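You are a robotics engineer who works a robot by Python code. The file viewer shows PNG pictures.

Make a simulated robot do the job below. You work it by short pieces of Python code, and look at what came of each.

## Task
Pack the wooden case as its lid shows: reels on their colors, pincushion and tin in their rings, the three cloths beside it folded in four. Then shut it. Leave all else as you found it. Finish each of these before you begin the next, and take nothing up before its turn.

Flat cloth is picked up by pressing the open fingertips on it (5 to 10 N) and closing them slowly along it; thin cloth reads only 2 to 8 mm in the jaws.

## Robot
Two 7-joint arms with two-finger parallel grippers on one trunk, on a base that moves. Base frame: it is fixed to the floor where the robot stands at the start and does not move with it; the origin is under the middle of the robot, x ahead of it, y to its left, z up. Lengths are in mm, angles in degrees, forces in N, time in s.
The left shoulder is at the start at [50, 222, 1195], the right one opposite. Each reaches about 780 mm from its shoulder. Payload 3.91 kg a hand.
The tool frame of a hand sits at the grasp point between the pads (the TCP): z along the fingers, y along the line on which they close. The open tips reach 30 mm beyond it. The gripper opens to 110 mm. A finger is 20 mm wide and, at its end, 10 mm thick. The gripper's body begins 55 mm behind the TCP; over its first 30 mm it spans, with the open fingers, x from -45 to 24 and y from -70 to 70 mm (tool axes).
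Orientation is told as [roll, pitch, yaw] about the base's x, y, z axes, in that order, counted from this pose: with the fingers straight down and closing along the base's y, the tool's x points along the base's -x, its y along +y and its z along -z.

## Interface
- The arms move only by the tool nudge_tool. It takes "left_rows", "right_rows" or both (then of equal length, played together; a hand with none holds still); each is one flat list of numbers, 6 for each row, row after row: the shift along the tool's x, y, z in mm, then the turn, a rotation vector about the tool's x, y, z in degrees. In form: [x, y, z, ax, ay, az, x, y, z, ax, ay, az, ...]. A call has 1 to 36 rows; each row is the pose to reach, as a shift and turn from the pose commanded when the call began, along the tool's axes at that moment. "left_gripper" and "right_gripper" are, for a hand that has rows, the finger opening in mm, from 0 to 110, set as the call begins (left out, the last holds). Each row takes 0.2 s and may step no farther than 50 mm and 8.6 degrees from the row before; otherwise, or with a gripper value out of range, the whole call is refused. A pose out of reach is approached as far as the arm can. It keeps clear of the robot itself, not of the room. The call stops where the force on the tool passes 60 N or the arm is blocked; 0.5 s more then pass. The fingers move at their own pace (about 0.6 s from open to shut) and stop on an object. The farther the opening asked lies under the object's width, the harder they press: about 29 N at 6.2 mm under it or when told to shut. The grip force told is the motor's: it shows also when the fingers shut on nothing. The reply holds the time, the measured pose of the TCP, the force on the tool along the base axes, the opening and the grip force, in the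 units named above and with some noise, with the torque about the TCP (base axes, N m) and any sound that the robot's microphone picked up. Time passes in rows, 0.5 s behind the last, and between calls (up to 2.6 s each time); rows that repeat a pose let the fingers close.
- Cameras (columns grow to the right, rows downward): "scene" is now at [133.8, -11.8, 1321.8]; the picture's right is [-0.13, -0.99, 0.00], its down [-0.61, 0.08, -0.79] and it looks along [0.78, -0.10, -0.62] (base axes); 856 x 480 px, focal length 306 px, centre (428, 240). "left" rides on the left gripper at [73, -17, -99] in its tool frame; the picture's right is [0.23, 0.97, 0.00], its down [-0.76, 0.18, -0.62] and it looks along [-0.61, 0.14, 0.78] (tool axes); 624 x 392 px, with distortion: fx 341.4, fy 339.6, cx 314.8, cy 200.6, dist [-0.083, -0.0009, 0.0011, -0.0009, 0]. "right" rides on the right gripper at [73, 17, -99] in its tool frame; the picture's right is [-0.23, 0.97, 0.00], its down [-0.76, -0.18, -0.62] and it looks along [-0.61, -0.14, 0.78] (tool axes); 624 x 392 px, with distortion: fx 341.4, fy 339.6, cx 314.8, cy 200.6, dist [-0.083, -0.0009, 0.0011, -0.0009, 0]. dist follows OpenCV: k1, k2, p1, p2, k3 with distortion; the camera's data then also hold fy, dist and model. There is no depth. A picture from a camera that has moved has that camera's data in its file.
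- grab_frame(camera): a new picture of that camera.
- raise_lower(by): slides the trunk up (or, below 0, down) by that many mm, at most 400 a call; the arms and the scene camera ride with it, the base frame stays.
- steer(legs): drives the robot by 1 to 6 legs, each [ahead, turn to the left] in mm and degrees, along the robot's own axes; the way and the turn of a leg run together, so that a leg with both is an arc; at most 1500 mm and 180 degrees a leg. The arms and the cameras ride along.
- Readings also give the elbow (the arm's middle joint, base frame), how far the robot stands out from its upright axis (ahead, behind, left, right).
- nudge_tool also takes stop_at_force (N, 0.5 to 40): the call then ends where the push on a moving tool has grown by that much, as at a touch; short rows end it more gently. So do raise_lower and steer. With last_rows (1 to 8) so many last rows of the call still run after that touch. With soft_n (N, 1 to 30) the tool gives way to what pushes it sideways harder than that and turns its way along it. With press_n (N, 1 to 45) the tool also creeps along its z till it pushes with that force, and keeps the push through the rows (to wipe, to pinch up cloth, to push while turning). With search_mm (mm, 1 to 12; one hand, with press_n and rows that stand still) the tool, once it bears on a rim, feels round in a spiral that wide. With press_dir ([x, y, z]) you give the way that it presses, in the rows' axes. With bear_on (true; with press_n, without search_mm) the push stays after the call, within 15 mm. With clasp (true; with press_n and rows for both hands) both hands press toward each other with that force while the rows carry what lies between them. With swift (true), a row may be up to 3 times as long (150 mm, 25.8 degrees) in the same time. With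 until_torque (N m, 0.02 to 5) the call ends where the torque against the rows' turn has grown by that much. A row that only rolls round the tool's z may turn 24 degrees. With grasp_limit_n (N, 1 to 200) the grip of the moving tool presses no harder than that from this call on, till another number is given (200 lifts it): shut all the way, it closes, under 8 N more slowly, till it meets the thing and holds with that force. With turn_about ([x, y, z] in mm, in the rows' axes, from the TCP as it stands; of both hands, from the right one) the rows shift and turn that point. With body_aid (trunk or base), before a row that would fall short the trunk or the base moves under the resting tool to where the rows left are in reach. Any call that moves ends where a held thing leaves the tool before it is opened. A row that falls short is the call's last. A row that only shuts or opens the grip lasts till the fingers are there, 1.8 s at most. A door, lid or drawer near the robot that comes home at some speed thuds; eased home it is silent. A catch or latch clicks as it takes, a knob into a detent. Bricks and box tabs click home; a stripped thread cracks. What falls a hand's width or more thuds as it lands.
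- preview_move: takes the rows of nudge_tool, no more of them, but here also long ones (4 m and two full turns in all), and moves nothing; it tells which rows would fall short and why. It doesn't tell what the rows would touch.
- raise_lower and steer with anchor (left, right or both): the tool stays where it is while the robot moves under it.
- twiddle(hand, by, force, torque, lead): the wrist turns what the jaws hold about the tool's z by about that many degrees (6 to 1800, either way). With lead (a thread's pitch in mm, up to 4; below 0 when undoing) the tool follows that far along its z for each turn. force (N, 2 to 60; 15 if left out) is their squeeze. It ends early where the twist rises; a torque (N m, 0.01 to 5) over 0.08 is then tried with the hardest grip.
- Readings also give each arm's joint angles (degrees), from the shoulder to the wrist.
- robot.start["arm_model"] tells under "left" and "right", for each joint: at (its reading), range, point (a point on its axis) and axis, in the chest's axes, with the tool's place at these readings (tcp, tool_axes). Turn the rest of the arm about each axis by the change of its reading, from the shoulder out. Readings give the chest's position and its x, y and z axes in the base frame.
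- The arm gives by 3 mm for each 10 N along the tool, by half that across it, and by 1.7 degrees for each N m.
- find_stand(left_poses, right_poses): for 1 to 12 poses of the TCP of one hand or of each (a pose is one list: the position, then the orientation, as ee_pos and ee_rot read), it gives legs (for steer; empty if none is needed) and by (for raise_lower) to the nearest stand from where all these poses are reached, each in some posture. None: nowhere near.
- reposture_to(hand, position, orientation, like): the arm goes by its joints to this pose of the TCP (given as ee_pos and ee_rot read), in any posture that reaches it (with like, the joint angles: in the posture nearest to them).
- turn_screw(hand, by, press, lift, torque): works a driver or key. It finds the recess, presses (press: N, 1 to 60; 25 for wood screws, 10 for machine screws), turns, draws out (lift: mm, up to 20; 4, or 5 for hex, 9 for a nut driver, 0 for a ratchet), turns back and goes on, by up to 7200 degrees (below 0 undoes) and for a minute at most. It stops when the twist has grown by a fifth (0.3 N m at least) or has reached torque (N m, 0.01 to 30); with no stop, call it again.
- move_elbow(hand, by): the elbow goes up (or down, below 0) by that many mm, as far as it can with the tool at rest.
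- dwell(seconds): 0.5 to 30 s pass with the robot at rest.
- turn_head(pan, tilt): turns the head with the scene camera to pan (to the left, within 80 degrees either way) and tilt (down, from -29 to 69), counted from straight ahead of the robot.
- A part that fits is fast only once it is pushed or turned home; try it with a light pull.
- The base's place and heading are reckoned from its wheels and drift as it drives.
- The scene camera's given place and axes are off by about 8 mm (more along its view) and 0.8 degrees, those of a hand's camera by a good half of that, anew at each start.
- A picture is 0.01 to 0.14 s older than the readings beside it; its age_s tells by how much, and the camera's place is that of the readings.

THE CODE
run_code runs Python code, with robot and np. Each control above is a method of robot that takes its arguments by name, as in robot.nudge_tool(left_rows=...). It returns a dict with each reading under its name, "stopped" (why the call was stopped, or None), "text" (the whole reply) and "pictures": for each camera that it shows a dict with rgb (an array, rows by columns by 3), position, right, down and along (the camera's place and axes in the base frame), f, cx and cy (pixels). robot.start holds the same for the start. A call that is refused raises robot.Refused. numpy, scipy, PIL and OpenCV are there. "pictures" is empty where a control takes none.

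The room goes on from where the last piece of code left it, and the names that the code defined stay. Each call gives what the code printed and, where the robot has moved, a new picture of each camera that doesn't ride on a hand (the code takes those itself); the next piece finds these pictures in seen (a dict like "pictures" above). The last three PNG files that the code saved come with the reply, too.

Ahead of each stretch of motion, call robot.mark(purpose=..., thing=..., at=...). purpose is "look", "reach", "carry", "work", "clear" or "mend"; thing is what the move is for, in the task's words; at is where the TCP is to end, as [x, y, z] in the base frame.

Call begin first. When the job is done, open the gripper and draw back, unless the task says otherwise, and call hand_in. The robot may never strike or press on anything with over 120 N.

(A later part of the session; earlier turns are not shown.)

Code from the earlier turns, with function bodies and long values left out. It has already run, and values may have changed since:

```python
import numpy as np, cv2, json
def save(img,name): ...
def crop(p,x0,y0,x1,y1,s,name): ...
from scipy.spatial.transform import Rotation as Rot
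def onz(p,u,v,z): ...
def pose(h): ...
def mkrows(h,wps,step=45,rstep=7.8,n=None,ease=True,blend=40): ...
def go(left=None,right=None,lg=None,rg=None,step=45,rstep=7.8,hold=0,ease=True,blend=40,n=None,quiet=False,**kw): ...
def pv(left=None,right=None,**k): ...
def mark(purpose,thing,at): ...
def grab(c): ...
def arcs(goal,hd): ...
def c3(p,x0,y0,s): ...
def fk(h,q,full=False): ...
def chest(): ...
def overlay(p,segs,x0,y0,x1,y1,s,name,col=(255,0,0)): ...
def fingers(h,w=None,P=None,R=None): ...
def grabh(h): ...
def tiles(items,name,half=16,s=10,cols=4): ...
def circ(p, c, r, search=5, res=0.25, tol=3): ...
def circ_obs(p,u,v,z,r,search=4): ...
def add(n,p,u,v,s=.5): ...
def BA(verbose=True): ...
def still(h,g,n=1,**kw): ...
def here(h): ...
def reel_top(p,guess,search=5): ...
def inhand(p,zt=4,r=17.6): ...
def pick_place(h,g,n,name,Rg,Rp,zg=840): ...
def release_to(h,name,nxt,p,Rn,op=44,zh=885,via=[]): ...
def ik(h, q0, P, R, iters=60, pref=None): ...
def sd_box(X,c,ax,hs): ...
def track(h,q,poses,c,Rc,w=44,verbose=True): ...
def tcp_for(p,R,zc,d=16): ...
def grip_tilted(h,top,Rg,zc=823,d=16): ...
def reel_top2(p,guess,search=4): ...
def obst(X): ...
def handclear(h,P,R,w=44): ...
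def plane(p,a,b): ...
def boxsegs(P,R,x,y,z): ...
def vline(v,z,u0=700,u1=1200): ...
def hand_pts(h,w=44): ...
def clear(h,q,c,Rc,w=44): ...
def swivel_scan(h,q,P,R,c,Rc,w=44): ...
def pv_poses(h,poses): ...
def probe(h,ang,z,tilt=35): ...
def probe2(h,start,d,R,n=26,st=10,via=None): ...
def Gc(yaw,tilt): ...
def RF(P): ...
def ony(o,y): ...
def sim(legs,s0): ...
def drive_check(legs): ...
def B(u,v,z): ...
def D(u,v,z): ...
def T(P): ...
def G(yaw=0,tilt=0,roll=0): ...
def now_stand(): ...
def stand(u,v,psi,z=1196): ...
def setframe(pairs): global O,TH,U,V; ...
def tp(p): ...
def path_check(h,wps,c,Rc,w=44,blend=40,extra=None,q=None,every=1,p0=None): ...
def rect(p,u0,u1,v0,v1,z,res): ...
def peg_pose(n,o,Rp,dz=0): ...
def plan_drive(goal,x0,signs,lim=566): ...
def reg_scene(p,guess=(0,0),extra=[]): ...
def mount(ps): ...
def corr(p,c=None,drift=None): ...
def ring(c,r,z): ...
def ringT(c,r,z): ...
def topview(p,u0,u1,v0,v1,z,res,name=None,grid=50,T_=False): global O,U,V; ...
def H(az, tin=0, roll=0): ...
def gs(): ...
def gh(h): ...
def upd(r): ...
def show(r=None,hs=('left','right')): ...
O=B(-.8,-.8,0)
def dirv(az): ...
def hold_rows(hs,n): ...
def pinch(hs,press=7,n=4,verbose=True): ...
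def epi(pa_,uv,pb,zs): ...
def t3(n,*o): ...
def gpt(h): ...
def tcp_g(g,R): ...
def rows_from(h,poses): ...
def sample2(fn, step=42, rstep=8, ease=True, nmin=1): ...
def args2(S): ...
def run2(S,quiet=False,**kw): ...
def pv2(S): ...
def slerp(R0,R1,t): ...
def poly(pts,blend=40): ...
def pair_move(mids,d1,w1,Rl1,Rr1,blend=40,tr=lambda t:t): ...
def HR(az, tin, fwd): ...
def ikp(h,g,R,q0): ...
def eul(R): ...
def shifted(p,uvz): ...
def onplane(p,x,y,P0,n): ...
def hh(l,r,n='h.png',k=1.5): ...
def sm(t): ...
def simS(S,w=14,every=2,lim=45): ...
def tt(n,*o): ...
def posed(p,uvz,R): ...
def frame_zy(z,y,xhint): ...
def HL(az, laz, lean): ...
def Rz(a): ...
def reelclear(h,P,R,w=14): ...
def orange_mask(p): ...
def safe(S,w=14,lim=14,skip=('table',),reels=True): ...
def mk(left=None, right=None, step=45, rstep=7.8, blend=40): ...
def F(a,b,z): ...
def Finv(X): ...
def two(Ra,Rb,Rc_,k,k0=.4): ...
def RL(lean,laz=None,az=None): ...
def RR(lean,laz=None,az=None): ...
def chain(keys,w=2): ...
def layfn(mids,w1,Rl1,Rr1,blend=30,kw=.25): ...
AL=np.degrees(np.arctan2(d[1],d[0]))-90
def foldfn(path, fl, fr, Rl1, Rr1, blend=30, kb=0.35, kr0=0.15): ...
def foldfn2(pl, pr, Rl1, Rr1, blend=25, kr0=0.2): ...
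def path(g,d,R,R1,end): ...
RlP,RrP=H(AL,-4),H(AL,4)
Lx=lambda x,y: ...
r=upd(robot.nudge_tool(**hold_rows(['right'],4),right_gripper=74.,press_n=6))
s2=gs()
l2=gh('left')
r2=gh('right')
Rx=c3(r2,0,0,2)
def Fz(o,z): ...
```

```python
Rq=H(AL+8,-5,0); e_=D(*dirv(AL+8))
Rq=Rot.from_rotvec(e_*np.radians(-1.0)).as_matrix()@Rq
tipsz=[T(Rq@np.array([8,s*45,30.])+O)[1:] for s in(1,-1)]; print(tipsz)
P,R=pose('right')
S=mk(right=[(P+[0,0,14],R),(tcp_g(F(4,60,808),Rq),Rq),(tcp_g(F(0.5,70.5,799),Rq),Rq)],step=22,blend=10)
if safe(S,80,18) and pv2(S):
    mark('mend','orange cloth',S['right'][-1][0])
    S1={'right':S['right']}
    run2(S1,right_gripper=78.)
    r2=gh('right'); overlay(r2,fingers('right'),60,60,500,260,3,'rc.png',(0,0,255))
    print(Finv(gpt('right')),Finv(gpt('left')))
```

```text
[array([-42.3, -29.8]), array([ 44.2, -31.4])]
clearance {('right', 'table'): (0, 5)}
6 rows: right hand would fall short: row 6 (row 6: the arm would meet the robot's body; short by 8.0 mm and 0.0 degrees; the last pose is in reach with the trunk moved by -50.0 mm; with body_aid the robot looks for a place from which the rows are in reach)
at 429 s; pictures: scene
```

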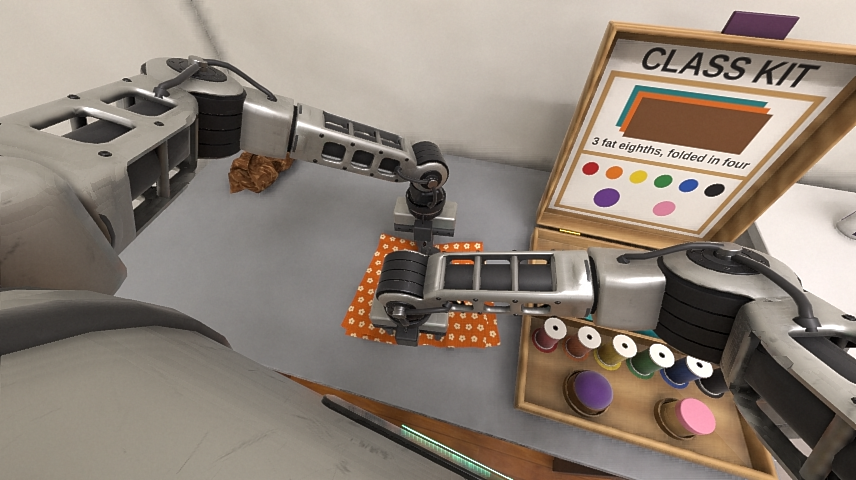

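```python
Rq=Rot.from_rotvec(e_*np.radians(-0.9)).as_matrix()@H(AL+8,-9,0)
def tipc(g,R,w): return [Finv(T(tcp_g(F(*g),R)+R@np.array([8,s*(w/2+5),30.]))).round(1) for s in(-1,1)]
g=(1.5,66.5,801); print(tipc(g,Rq,86))
S=mk(right=[(P+[0,0,14],R),(tcp_g(F(5,56,809),Rq),Rq),(tcp_g(F(*g),Rq),Rq)],step=22,blend=10)
S2={'right':S['right']+[(tcp_g(F(g[0],g[1],792),Rq),Rq)]}
if safe(S,86,18) and pv2(S2):
    mark('mend','orange cloth',S['right'][-1][0])
    run2(S,right_gripper=86.)
    r2=gh('right'); overlay(r2,fingers('right'),60,60,500,260,3,'rc.png',(0,0,255))
    print(Finv(gpt('right')),Finv(gpt('left')))
```

```text
[array([  1.1, 114.7, 789.1]), array([ 14.5,  19.7, 790.6])]
clearance {('right', 'table'): (0, 4)}
6 rows: right hand would fall short: row 5, 6 (row 5: the arm would meet the robot's body; short by 8.0 mm and 0.0 degrees; the last pose is in reach with the trunk moved by -50.0 mm; with body_aid the robot looks for a place from which the rows are in reach)
at 429 s; pictures: scene
```

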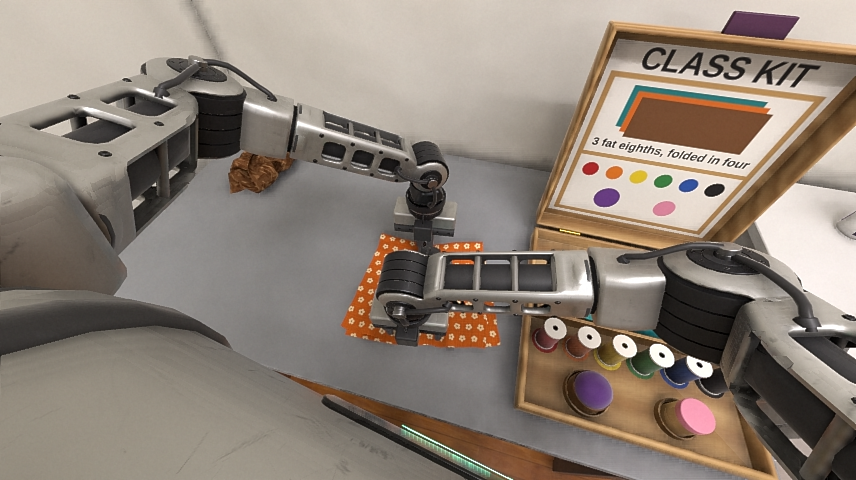

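```python
mark('mend','orange cloth',pose('right')[0])
r=upd(robot.raise_lower(by=-45,anchor='both')); show(r)
P,R=pose('right')
S=mk(right=[(P+[0,0,14],R),(tcp_g(F(5,56,809),Rq),Rq),(tcp_g(F(*g),Rq),Rq)],step=22,blend=10)
S2={'right':S['right']+[(tcp_g(F(g[0],g[1],792),Rq),Rq)]}
if safe(S,86,18) and pv2(S2):
    mark('mend','orange cloth',S['right'][-1][0])
    # rise first, widen the jaws once they are off the cloth
    run2({'right':S['right'][:2]},quiet=True)
    S=mk(right=[(tcp_g(F(5,56,809),Rq),Rq),(tcp_g(F(*g),Rq),Rq)],step=22,blend=10)
    run2(S,right_gripper=86.)
    r2=gh('right'); overlay(r2,fingers('right'),60,60,500,260,3,'rc.png',(0,0,255))
    print(Finv(gpt('right')),Finv(gpt('left')))
```

```text
left uvz [877.7 139.9 812.1] F [-0.2  0.5  4.8] w 4.2 g 8.7 elb [ 760.  372. 1117.] q [78, 37, -106, 91, -97, 68, 71]
right uvz [703.6 112.3 812.2] F [ 1.9 -0.7  2.4] w 73.9 g 0.1 elb [ 714. -173. 1057.] q [68, -8, -105, 93, -117, 80, 91]
t 429.7 chest z 1173.9
clearance {('right', 'table'): (3, 4)}
6 rows: every row is in reach
right uvz [684.  173.6 821.6] F [-0.1 -1.6 -0.7] w 86.1 g 0.1 elb [ 697. -100. 1057.] q [65, -22, -101, 72, -103, 85, 73]
t 431.7 chest z 1174.6
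[  1.5  66.7 801.9] [190.8   6.9 792. ]
at 432 s; pictures: scene, rc.png
```

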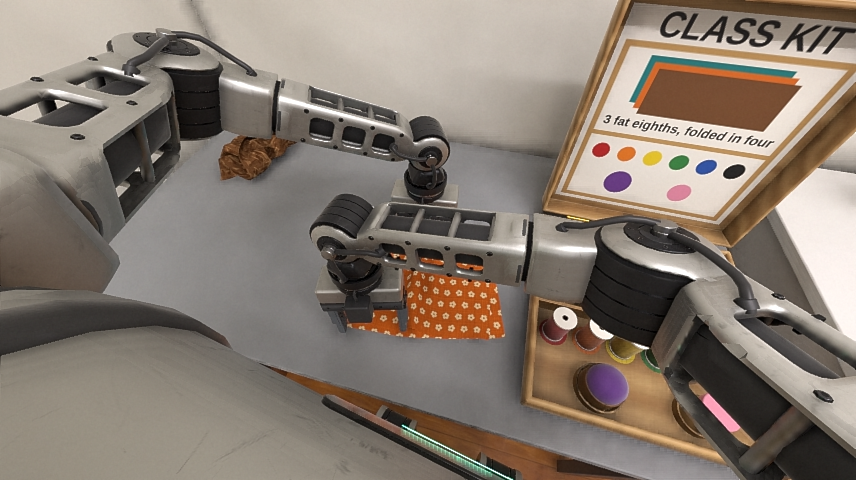

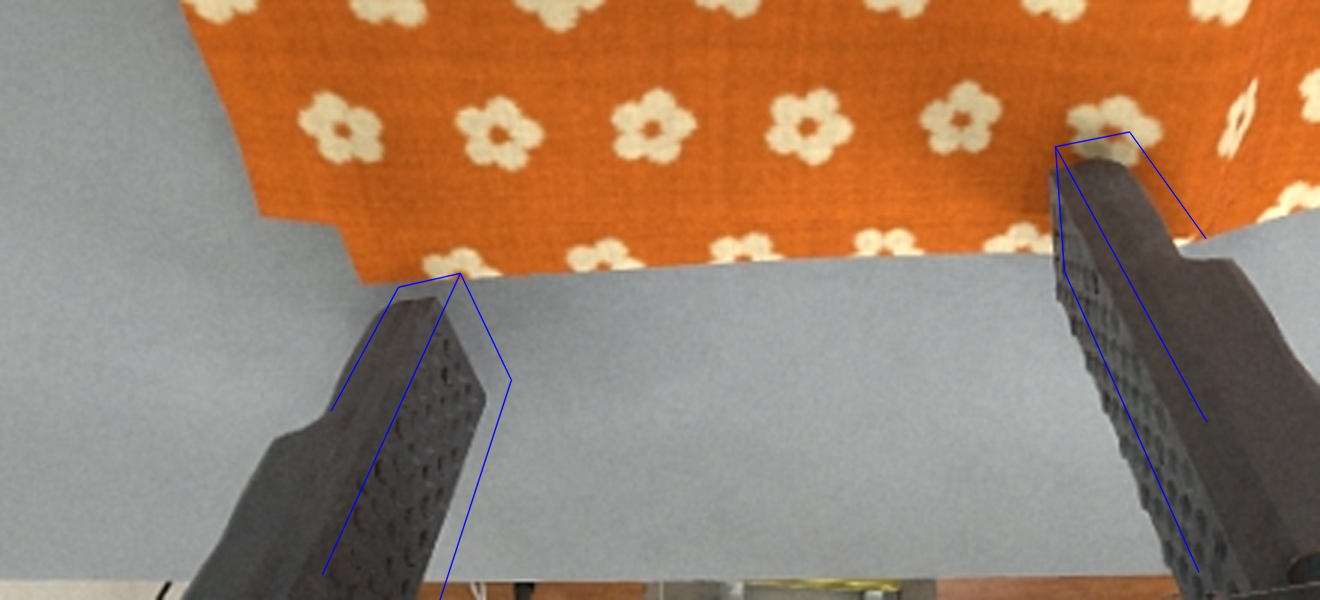

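```python
r2=gh('right'); Rx=c3(r2,60,60,3)
print(tipc(Finv(gpt('right')),pose('right')[1],86))
print('fingerL front',Fz(Rx(435,298),790),Fz(Rx(392,302),790),'rear',Fz(Rx(485,402),793),'fingerR',Fz(Rx(1085,160),791.5))
for z in(781,783):
    print('low',[Fz(Rx(*p),z).tolist() for p in((362,284),(462,280),(605,272),(745,264),(885,257),(1022,253))])
    print('top',[Fz(Rx(*p),z).tolist() for p in((260,216),(336,226))],'B',[Fz(Rx(*p),z).tolist() for p in((342,130),(499,134),(652,128),(809,127),(961,119),(1113,130))])
save(cv2.resize(r2['rgb'],None,fx=2,fy=2,interpolation=cv2.INTER_CUBIC),'r.png')
s2=gs(); crop(s2,320,240,520,360,5.5,'sc.png')
```

```text
[array([  1. , 115. , 790.1]), array([ 14.5,  20. , 791.3])]
fingerL front [ -0.5 115.4] [ -0.4 122. ] rear [-20.4 113.1] fingerR [13.5 20.9]
low [[-3.2, 129.9], [-4.6, 114.0], [-6.0, 91.3], [-7.2, 69.2], [-8.5, 47.0], [-10.3, 25.1]]
top [[11.6, 140.3], [8.2, 129.7]] B [[24.0, 122.6], [20.4, 101.1], [18.7, 79.7], [16.2, 57.7], [15.2, 36.1], [11.1, 13.6]]
low [[-1.7, 128.9], [-3.1, 113.2], [-4.4, 90.8], [-5.6, 69.1], [-6.9, 47.3], [-8.7, 25.7]]
top [[12.9, 139.1], [9.6, 128.6]] B [[25.1, 121.7], [21.6, 100.5], [19.8, 79.4], [17.4, 57.8], [16.4, 36.5], [12.4, 14.4]]
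at 432 s; pictures: r.png, sc.png
```

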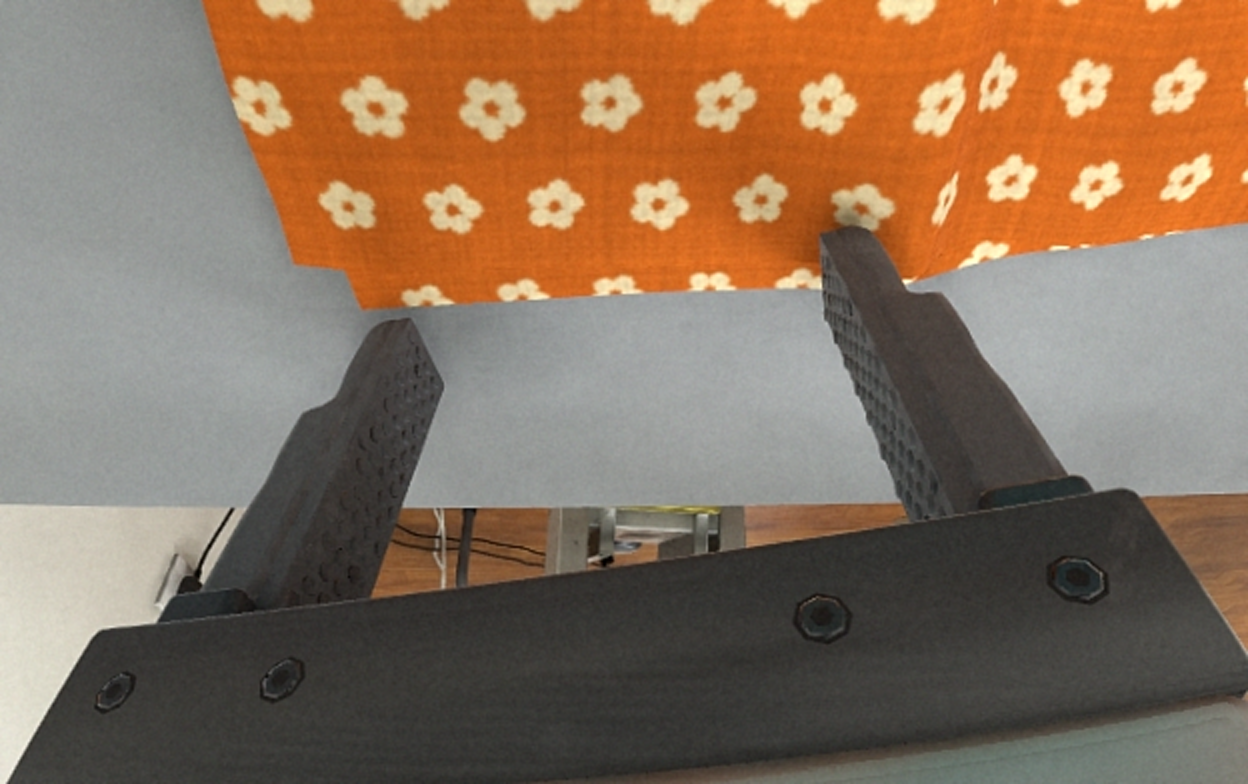

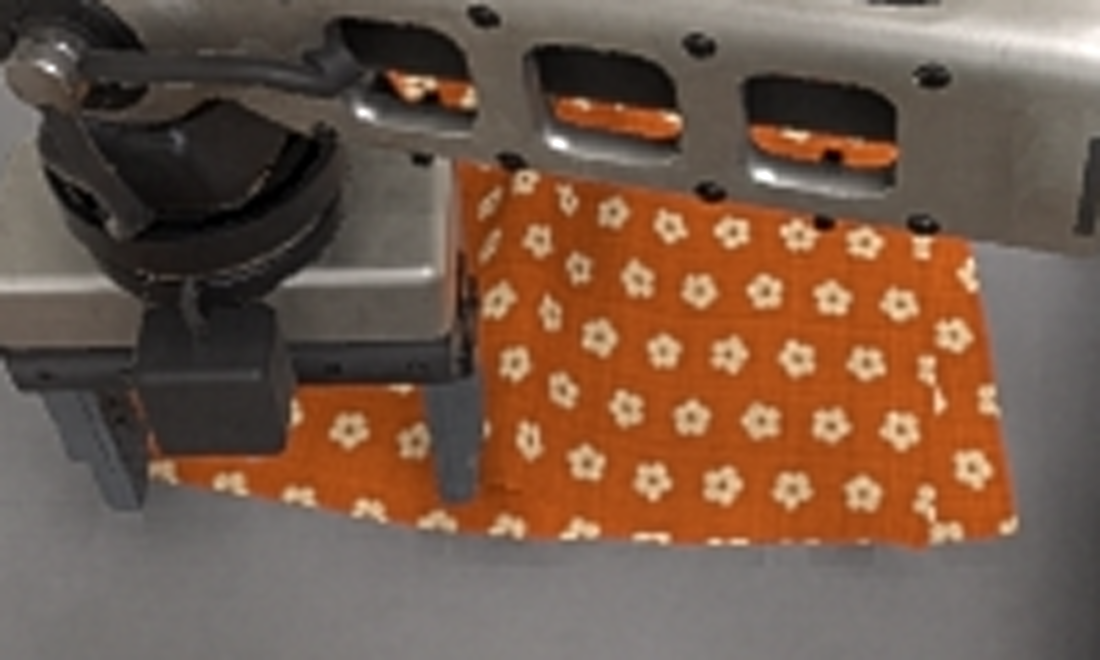

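```python
g0=Finv(gpt('right')); g=np.array([g0[0]-2,g0[1]-56,799.])
S=mk(right=[(tcp_g(F(g0[0]-2,g0[1]-6,816),Rq),Rq),(tcp_g(F(g[0],g[1]+8,816),Rq),Rq),(tcp_g(F(*g),Rq),Rq)],step=22,blend=10)
if safe(S,86,18) and pv2(S):
    mark('mend','orange cloth',S['right'][-1][0])
    run2(S,right_gripper=70.)
    r2=gh('right'); save(cv2.resize(r2['rgb'],None,fx=2,fy=2,interpolation=cv2.INTER_CUBIC),'r.png')
    crop(r2,120,90,340,210,6,'rc.png')
    print(Finv(gpt('right')),tipc(Finv(gpt('right')),pose('right')[1],70))
```

```text
clearance {('right', 'table'): (7, 4)}
5 rows: every row is in reach
right uvz [690.  117.8 818.2] F [ 0.7 -0.4 -0.5] w 70.1 g 0.1 elb [ 710. -156. 1055.] q [66, -11, -102, 84, -104, 84, 75]
t 433.2 chest z 1174.5
[ -0.3  10.5 798.5] [array([  0.3,  50.9, 786.8]), array([ 11.6, -28.3, 787.8])]
at 433 s; pictures: scene, r.png, rc.png
```

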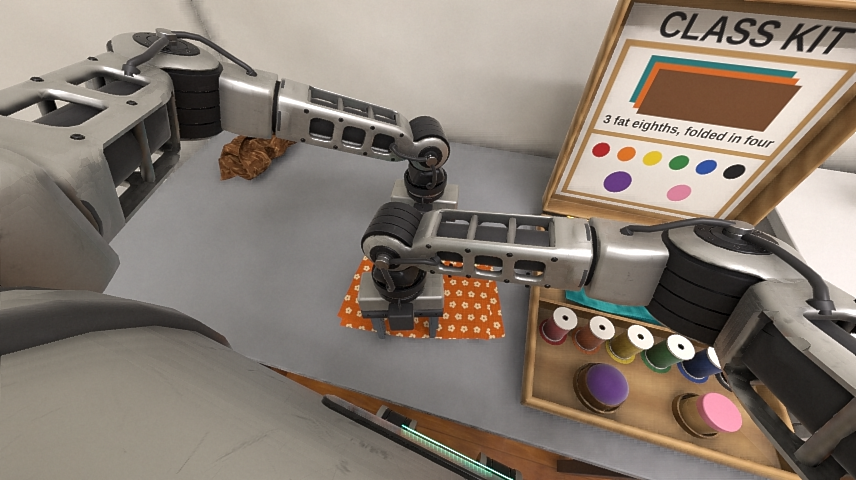

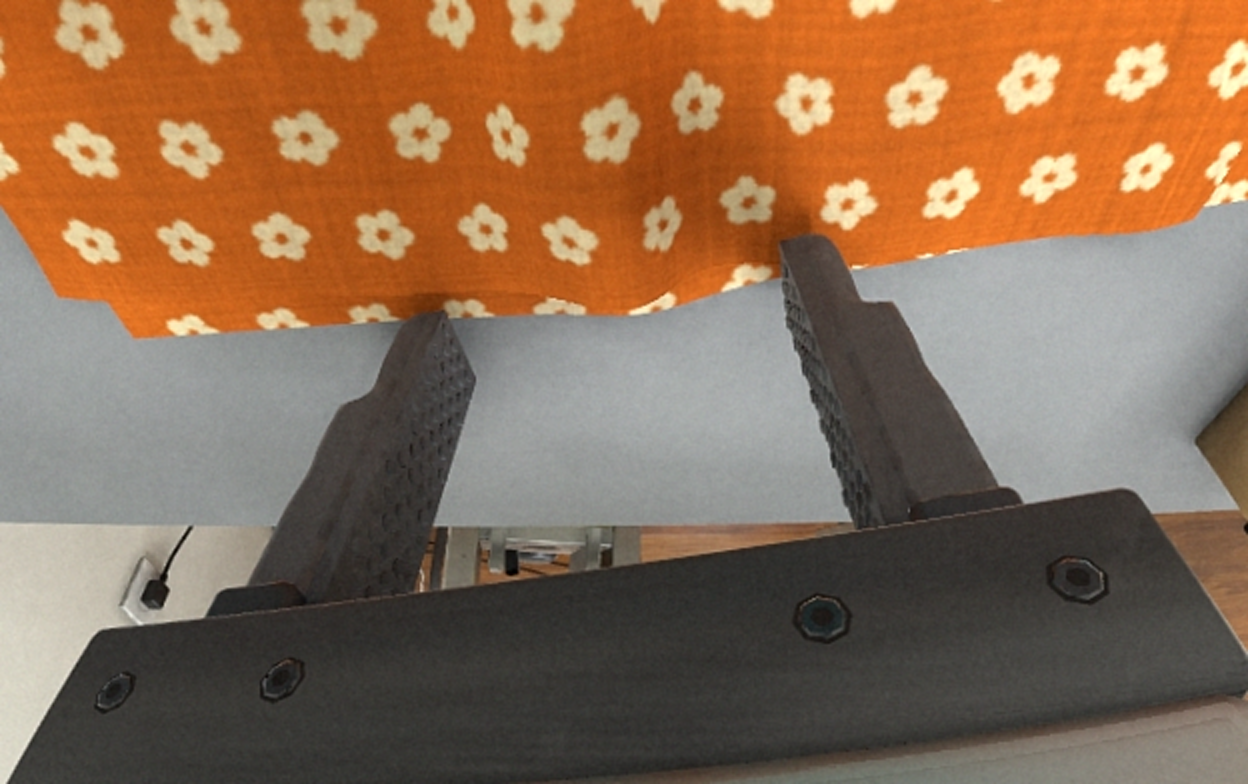

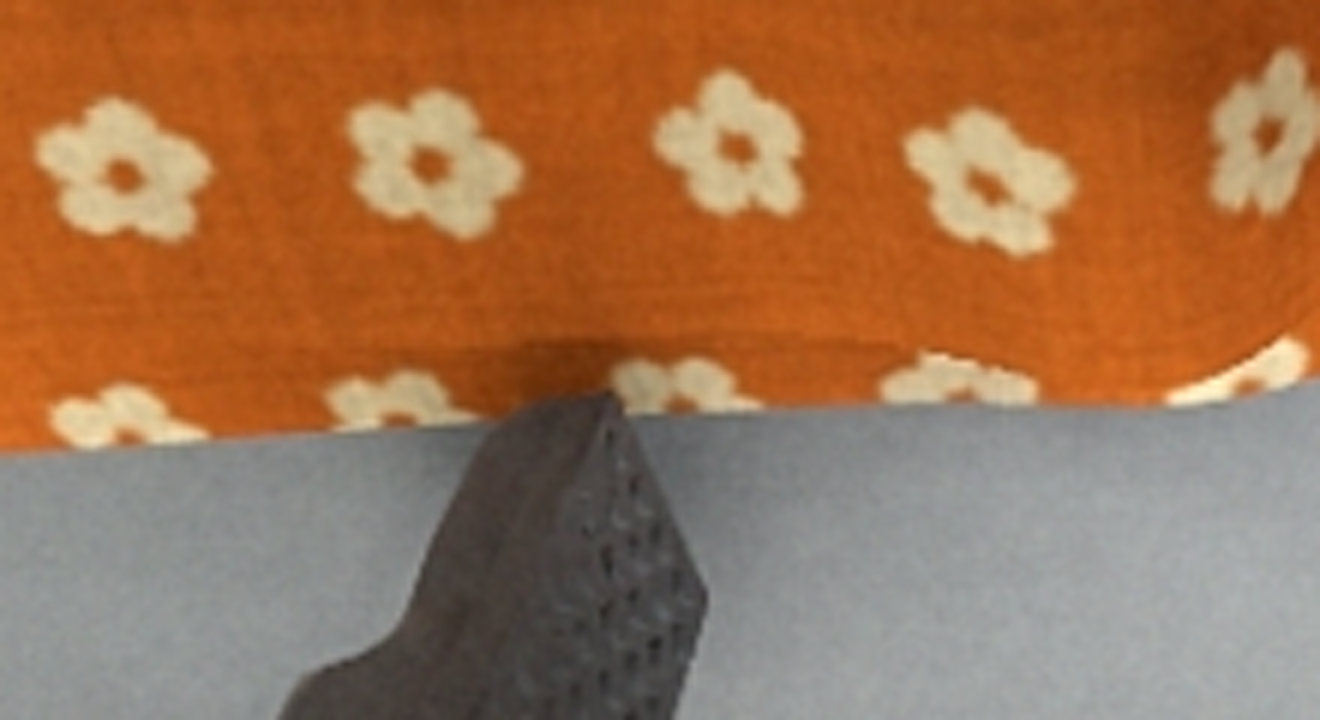

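```python
g=Finv(gpt('right')); g[0]-=.6; g[2]=792.5
S=mk(right=[(tcp_g(F(*g),Rq),Rq)],step=6)
mark('mend','orange cloth',S['right'][-1][0])
run2(S,quiet=True)
r=upd(robot.nudge_tool(**hold_rows(['right'],4),press_n=7)); show(r,['right']); print([ (k,v) for k,v in r.items() if 'torque' in k and 'right' in k])
r2=gh('right'); crop(r2,120,90,340,210,6,'rc.png')
r=upd(robot.nudge_tool(**hold_rows(['right'],3),right_gripper=94.,press_n=7)); show(r,['right'])
r2=gh('right'); save(cv2.resize(r2['rgb'],None,fx=2,fy=2,interpolation=cv2.INTER_CUBIC),'r.png')
s2=gs(); crop(s2,320,240,520,360,5.5,'sc.png')
```

```text
right uvz [689.3 118.4 812.8] F [ 0.7 -0.6  6.5] w 70.1 g 0.0 elb [ 709. -155. 1053.] q [66, -11, -102, 84, -105, 84, 75]
t 434.8 chest z 1174.6
[('right_wrist_torque', [0.2, 0.07, -0.12])]
right uvz [689.3 118.2 812.7] F [ 0.2 -0.9  6.6] w 93.8 g 0.0 elb [ 709. -156. 1053.] q [66, -11, -102, 84, -105, 84, 76]
t 435.8 chest z 1174.5
at 436 s; pictures: scene, rc.png, r.png, sc.png
```

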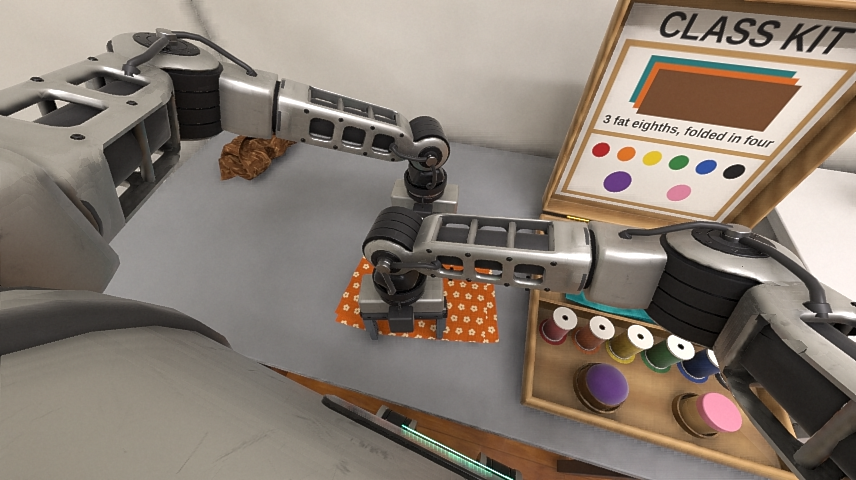

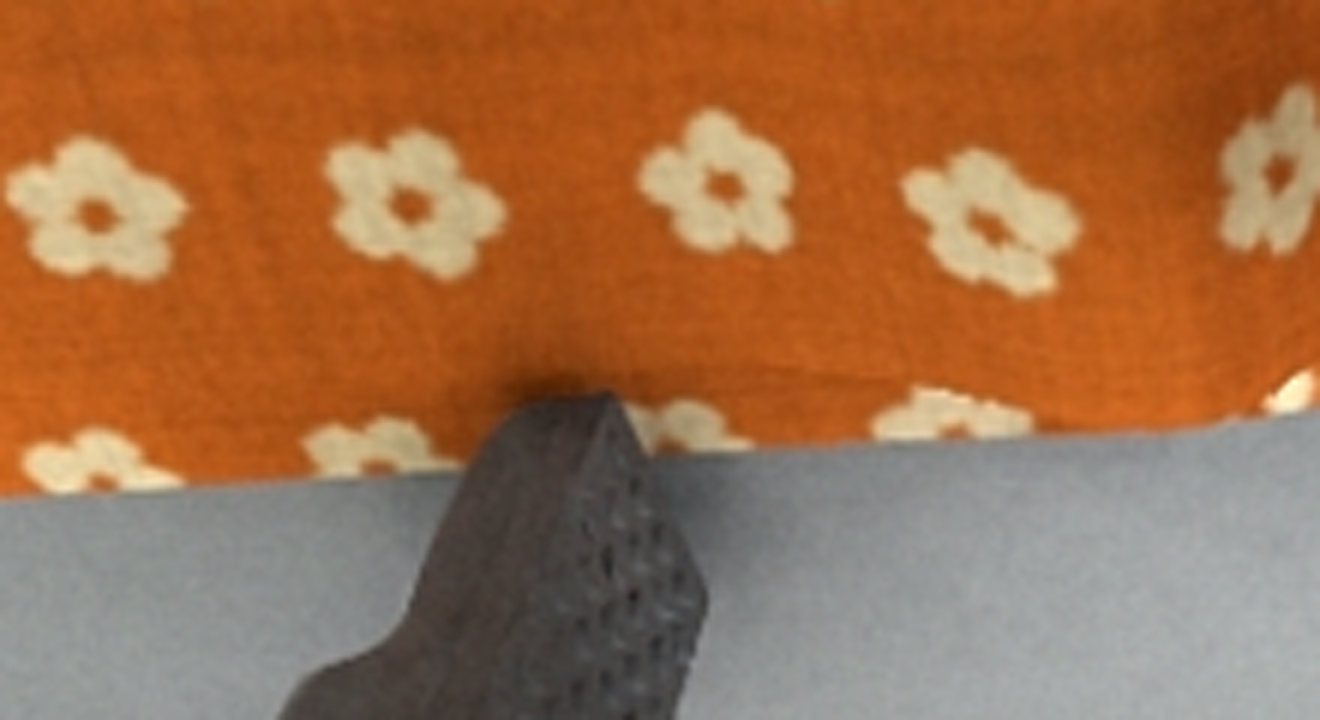

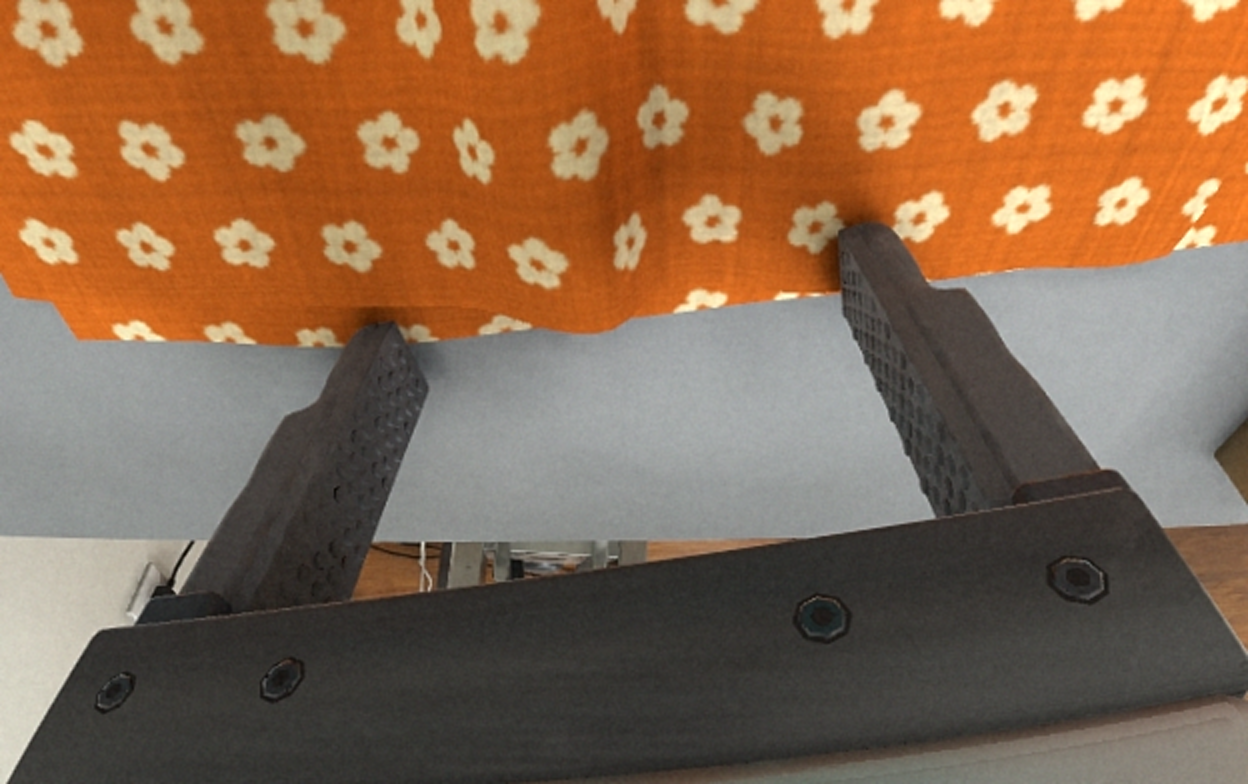

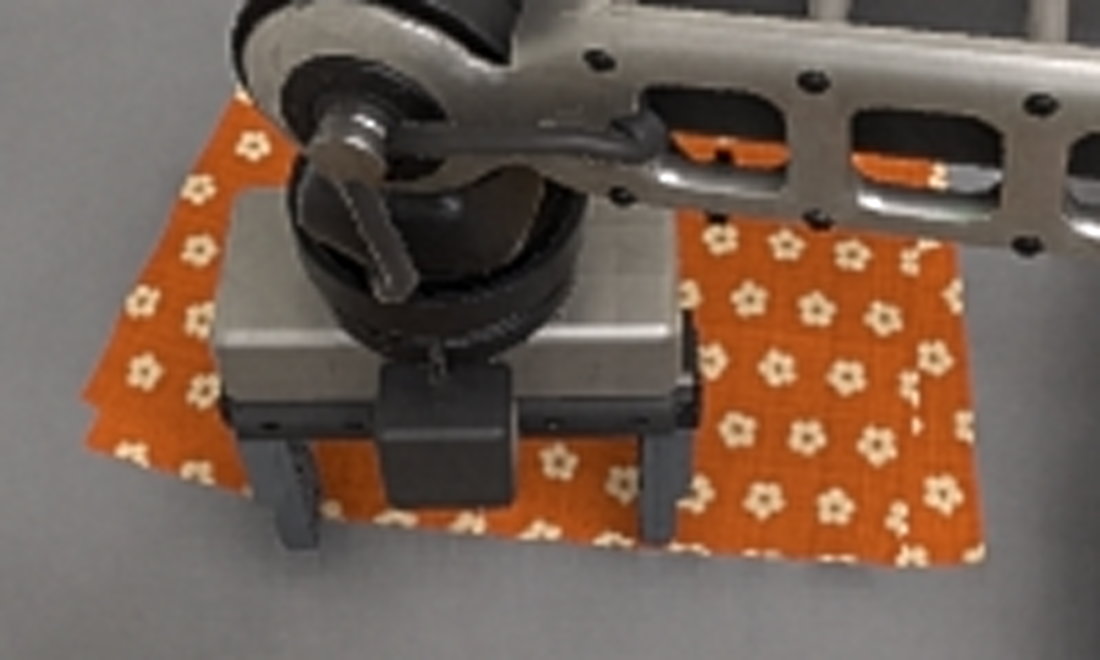

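```python
def tq(r,h='right'): t=np.array(r[h+'_wrist_torque']); return (T(O+t*1000)[:2]/1000).round(2)
print('before',tq(r))
P,R=pose('right'); rv=R.T@e_*1.0
rows=list(np.r_[0,0,0,rv*.5])+list(np.r_[0,0,0,rv])*4
r=upd(robot.nudge_tool(right_rows=[float(x) for x in rows],press_n=8)); show(r,['right']); print(tq(r),tipc(Finv(gpt('right')),pose('right')[1],94))
```

```text
before [0.3 0.1]
right uvz [689.3 118.3 812.4] F [-0.3 -1.5  8.4] w 94.1 g 0.0 elb [ 710. -157. 1052.] q [66, -11, -102, 84, -105, 83, 75]
t 437.0 chest z 1174.6
[-0.1 -0.1] [array([ -1.4,  63.8, 781.5]), array([ 12.4, -39.2, 781.5])]
at 437 s; pictures: scene
```

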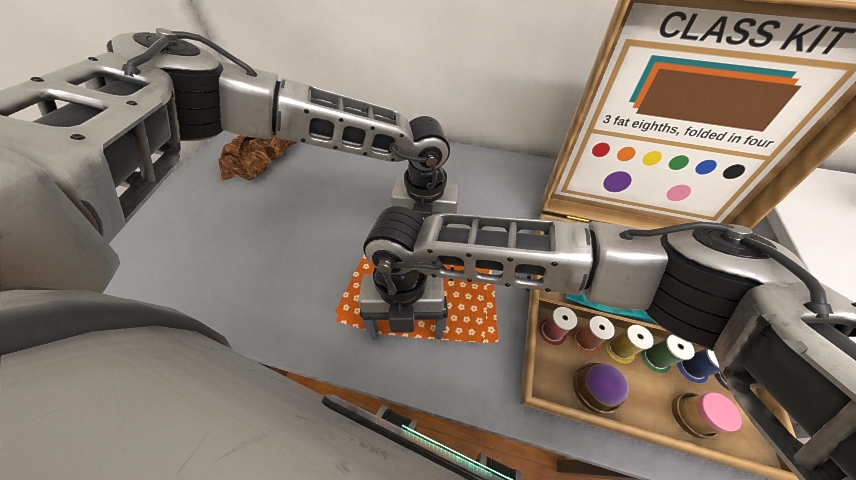

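```python
P,R=pose('right'); rv=R.T@e_*-0.4
r=upd(robot.nudge_tool(right_rows=[float(x) for x in np.r_[0,0,0,rv]]*3,press_n=8)); print(tq(r).tolist())
r=upd(robot.nudge_tool(**hold_rows(['right'],3),right_gripper=110.,press_n=8)); show(r,['right']); print(tq(r).tolist())
r2=gh('right'); save(cv2.resize(r2['rgb'],None,fx=2,fy=2,interpolation=cv2.INTER_CUBIC),'r.png')
s2=gs(); crop(s2,320,240,520,360,5.5,'sc.png')
```

```text
[0.12, -0.05]
right uvz [689.3 117.9 812.5] F [-0.3 -1.9  8.5] w 109.4 g 0.1 elb [ 710. -157. 1052.] q [66, -11, -102, 84, -105, 83, 75]
t 438.8 chest z 1174.6
[0.11, -0.06]
at 439 s; pictures: scene, r.png, sc.png
```

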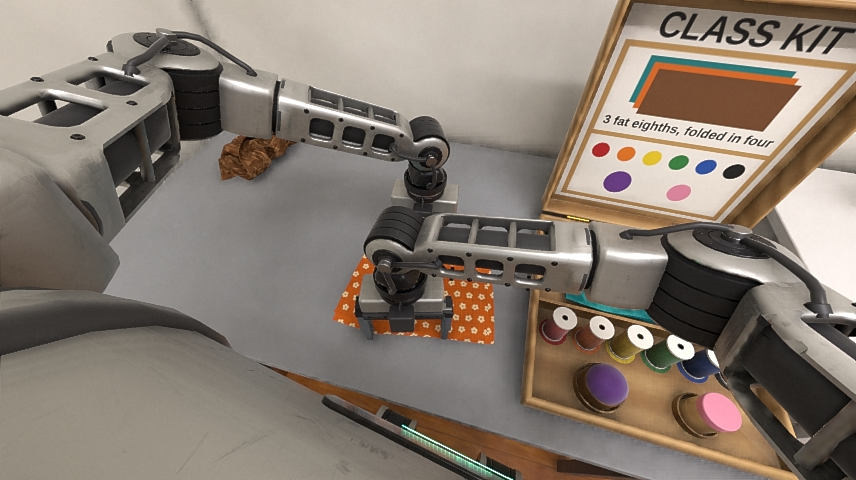

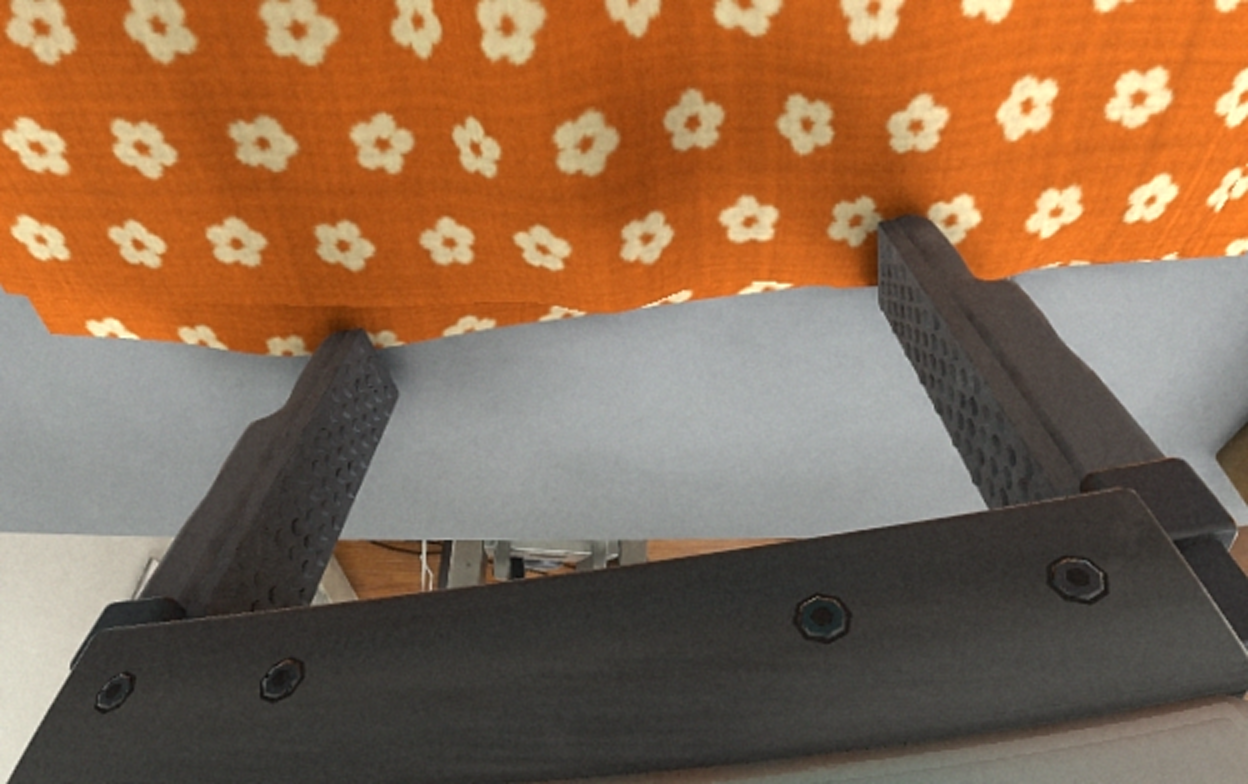

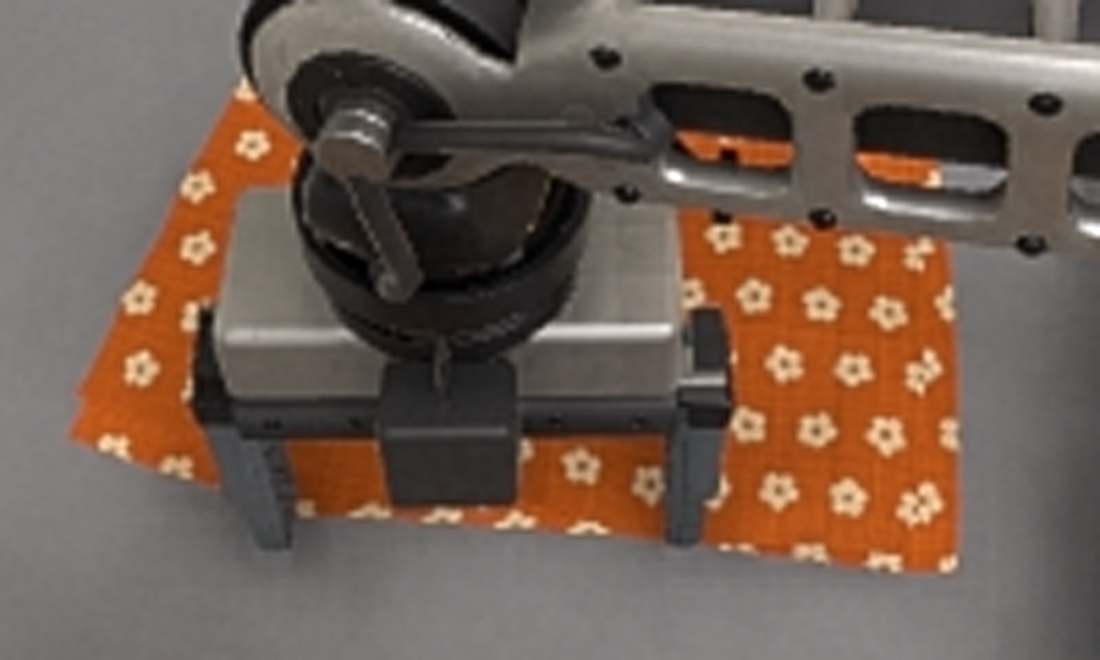

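```python
r2=gh('right'); Rx=c3(r2,0,0,2)
print(' B',[Fz(Rx(*p),784).tolist() for p in((40,238),(137,243),(236,242),(343,245),(447,241),(542,247),(645,237),(748,218),(855,220),(952,219),(1055,211),(1151,198))])
print(' low',[Fz(Rx(*p),782).tolist() for p in((50,333),(112,337),(203,346),(290,354),(380,348),(470,335),(562,320),(668,307),(765,294))])
print(Finv(gpt('right')),Finv(gpt('left')))
l2=gh('left'); save(cv2.resize(l2['rgb'],None,fx=1.5,fy=1.5,interpolation=cv2.INTER_CUBIC),'l.png')
```

```text
B [[31.5, 127.7], [26.8, 107.5], [23.8, 87.0], [20.0, 65.8], [18.2, 44.9], [14.4, 26.5], [14.2, 5.8], [16.4, -14.6], [13.7, -36.1], [12.1, -56.2], [12.2, -77.9], [13.9, -98.5]]
 low [[6.1, 145.9], [2.6, 131.2], [-3.3, 110.7], [-8.6, 91.2], [-9.7, 69.4], [-8.5, 47.6], [-6.8, 26.1], [-5.9, 2.2], [-4.8, -19.3]]
[ -0.9  11.  792.7] [190.7   6.9 792. ]
at 439 s; pictures: l.png
```

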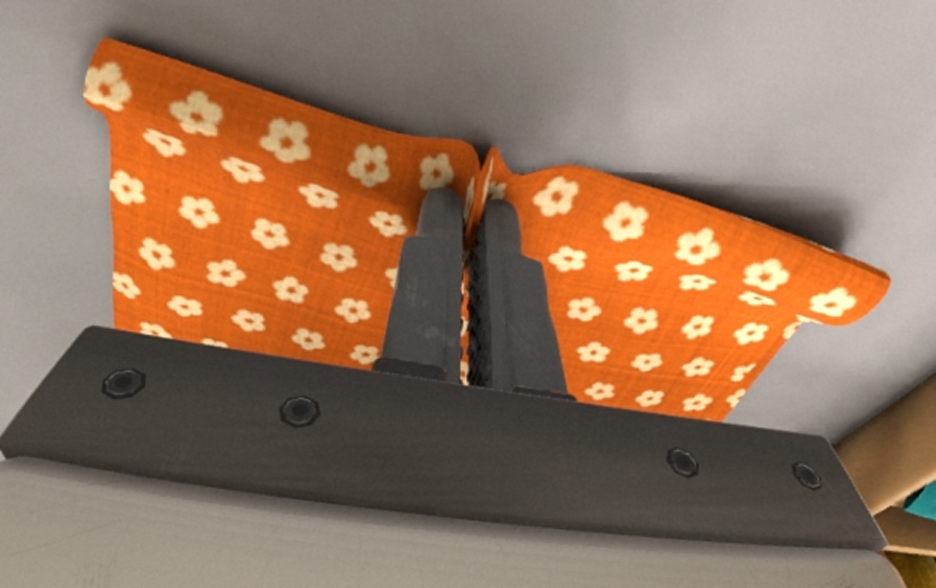

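```python
P,R=pose('right')
S=mk(right=[(P+[0,0,12],R)],step=14)
mark('reach','orange cloth',tcp_g(F(21,9.5,793),RrP))
run2(S,quiet=True)
S=mk(right=[(tcp_g(F(16,10,808),RrP),RrP),(tcp_g(F(21,9.5,803),RrP),RrP),(tcp_g(F(21,9.5,792.5),RrP),RrP)],step=12,rstep=6,blend=5)
if safe(S,86,18) and pv2(S):
    run2(S,right_gripper=85.)
    r=upd(robot.nudge_tool(**hold_rows(['right'],3),press_n=7)); print(tq(r).tolist(),Finv(gpt('right')),T(O+np.array(r['right_ft_force'])))
    r2=gh('right'); save(cv2.resize(r2['rgb'],None,fx=2,fy=2,interpolation=cv2.INTER_CUBIC),'r.png')
```

```text
clearance {('right', 'table'): (2, 5)}
6 rows: every row is in reach
right uvz [706.3 118.9 812.4] F [1.  0.4 2.5] w 84.8 g 0.2 elb [ 714. -166. 1059.] q [68, -10, -105, 91, -117, 80, 91]
t 441.0 chest z 1174.6
[-0.14, 0.19] [ 20.7  10.1 792.3] [0.8 1.  7.5]
at 442 s; pictures: scene, r.png
```

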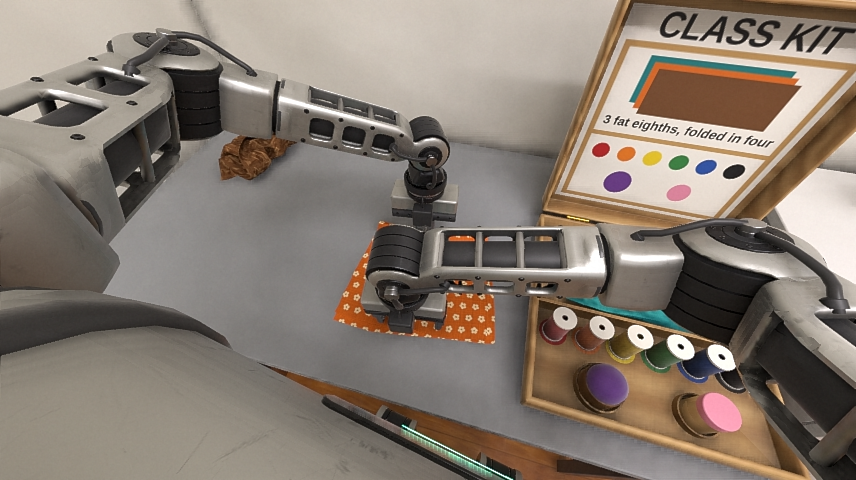

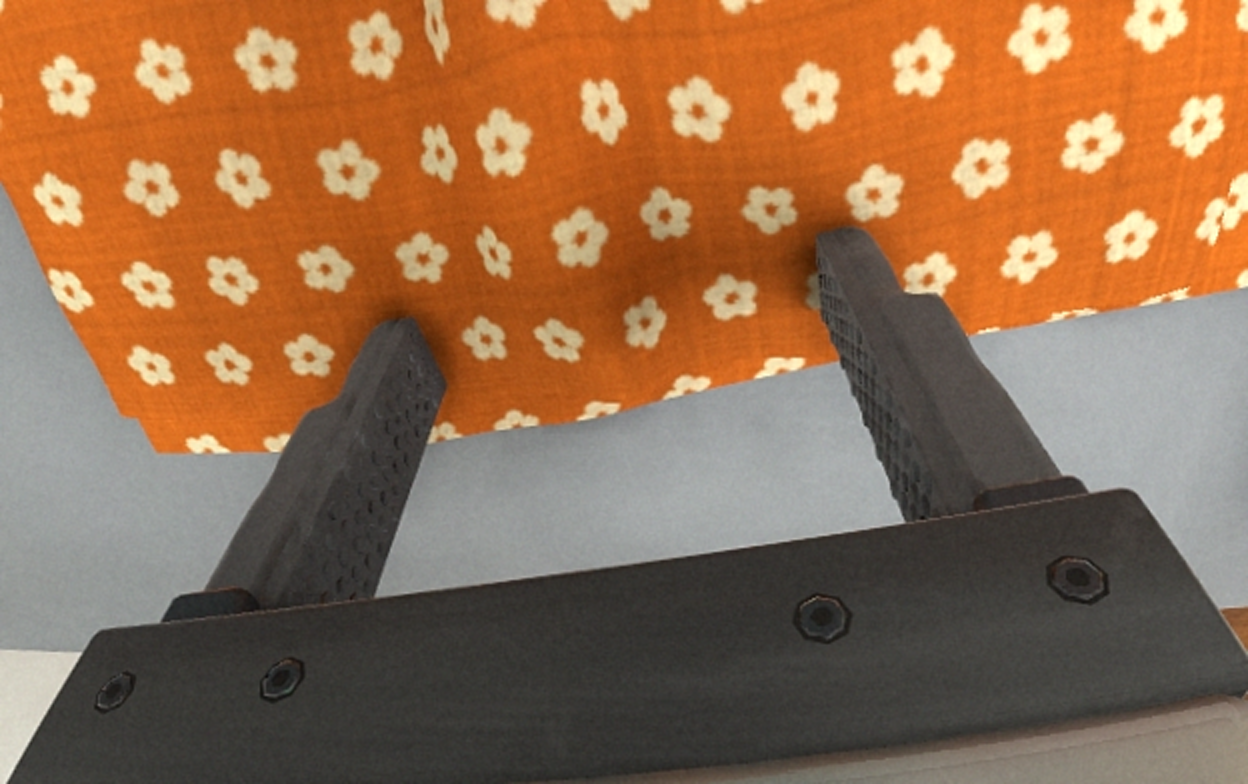

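```python
for w in(64.,44.,26.):
    r=upd(robot.nudge_tool(**hold_rows(['right'],2),right_gripper=w,press_n=7,grasp_limit_n=7)); print(r['time'],r['right_width'],tq(r).tolist(),T(O+np.array(r['right_ft_force'])))
r2=gh('right'); save(cv2.resize(r2['rgb'],None,fx=2,fy=2,interpolation=cv2.INTER_CUBIC),'r.png')
s2=gs(); crop(s2,320,240,520,360,5.5,'sc.png')
```

```text
443.9 62.7 [-0.08, 0.2] [ 1.4 -0.9  7.2]
445.9 43.5 [-0.08, 0.16] [ 0.7 -0.7  7.4]
447.9 25.3 [-0.1, 0.18] [ 0.8 -0.2  7.4]
at 448 s; pictures: scene, r.png, sc.png
```

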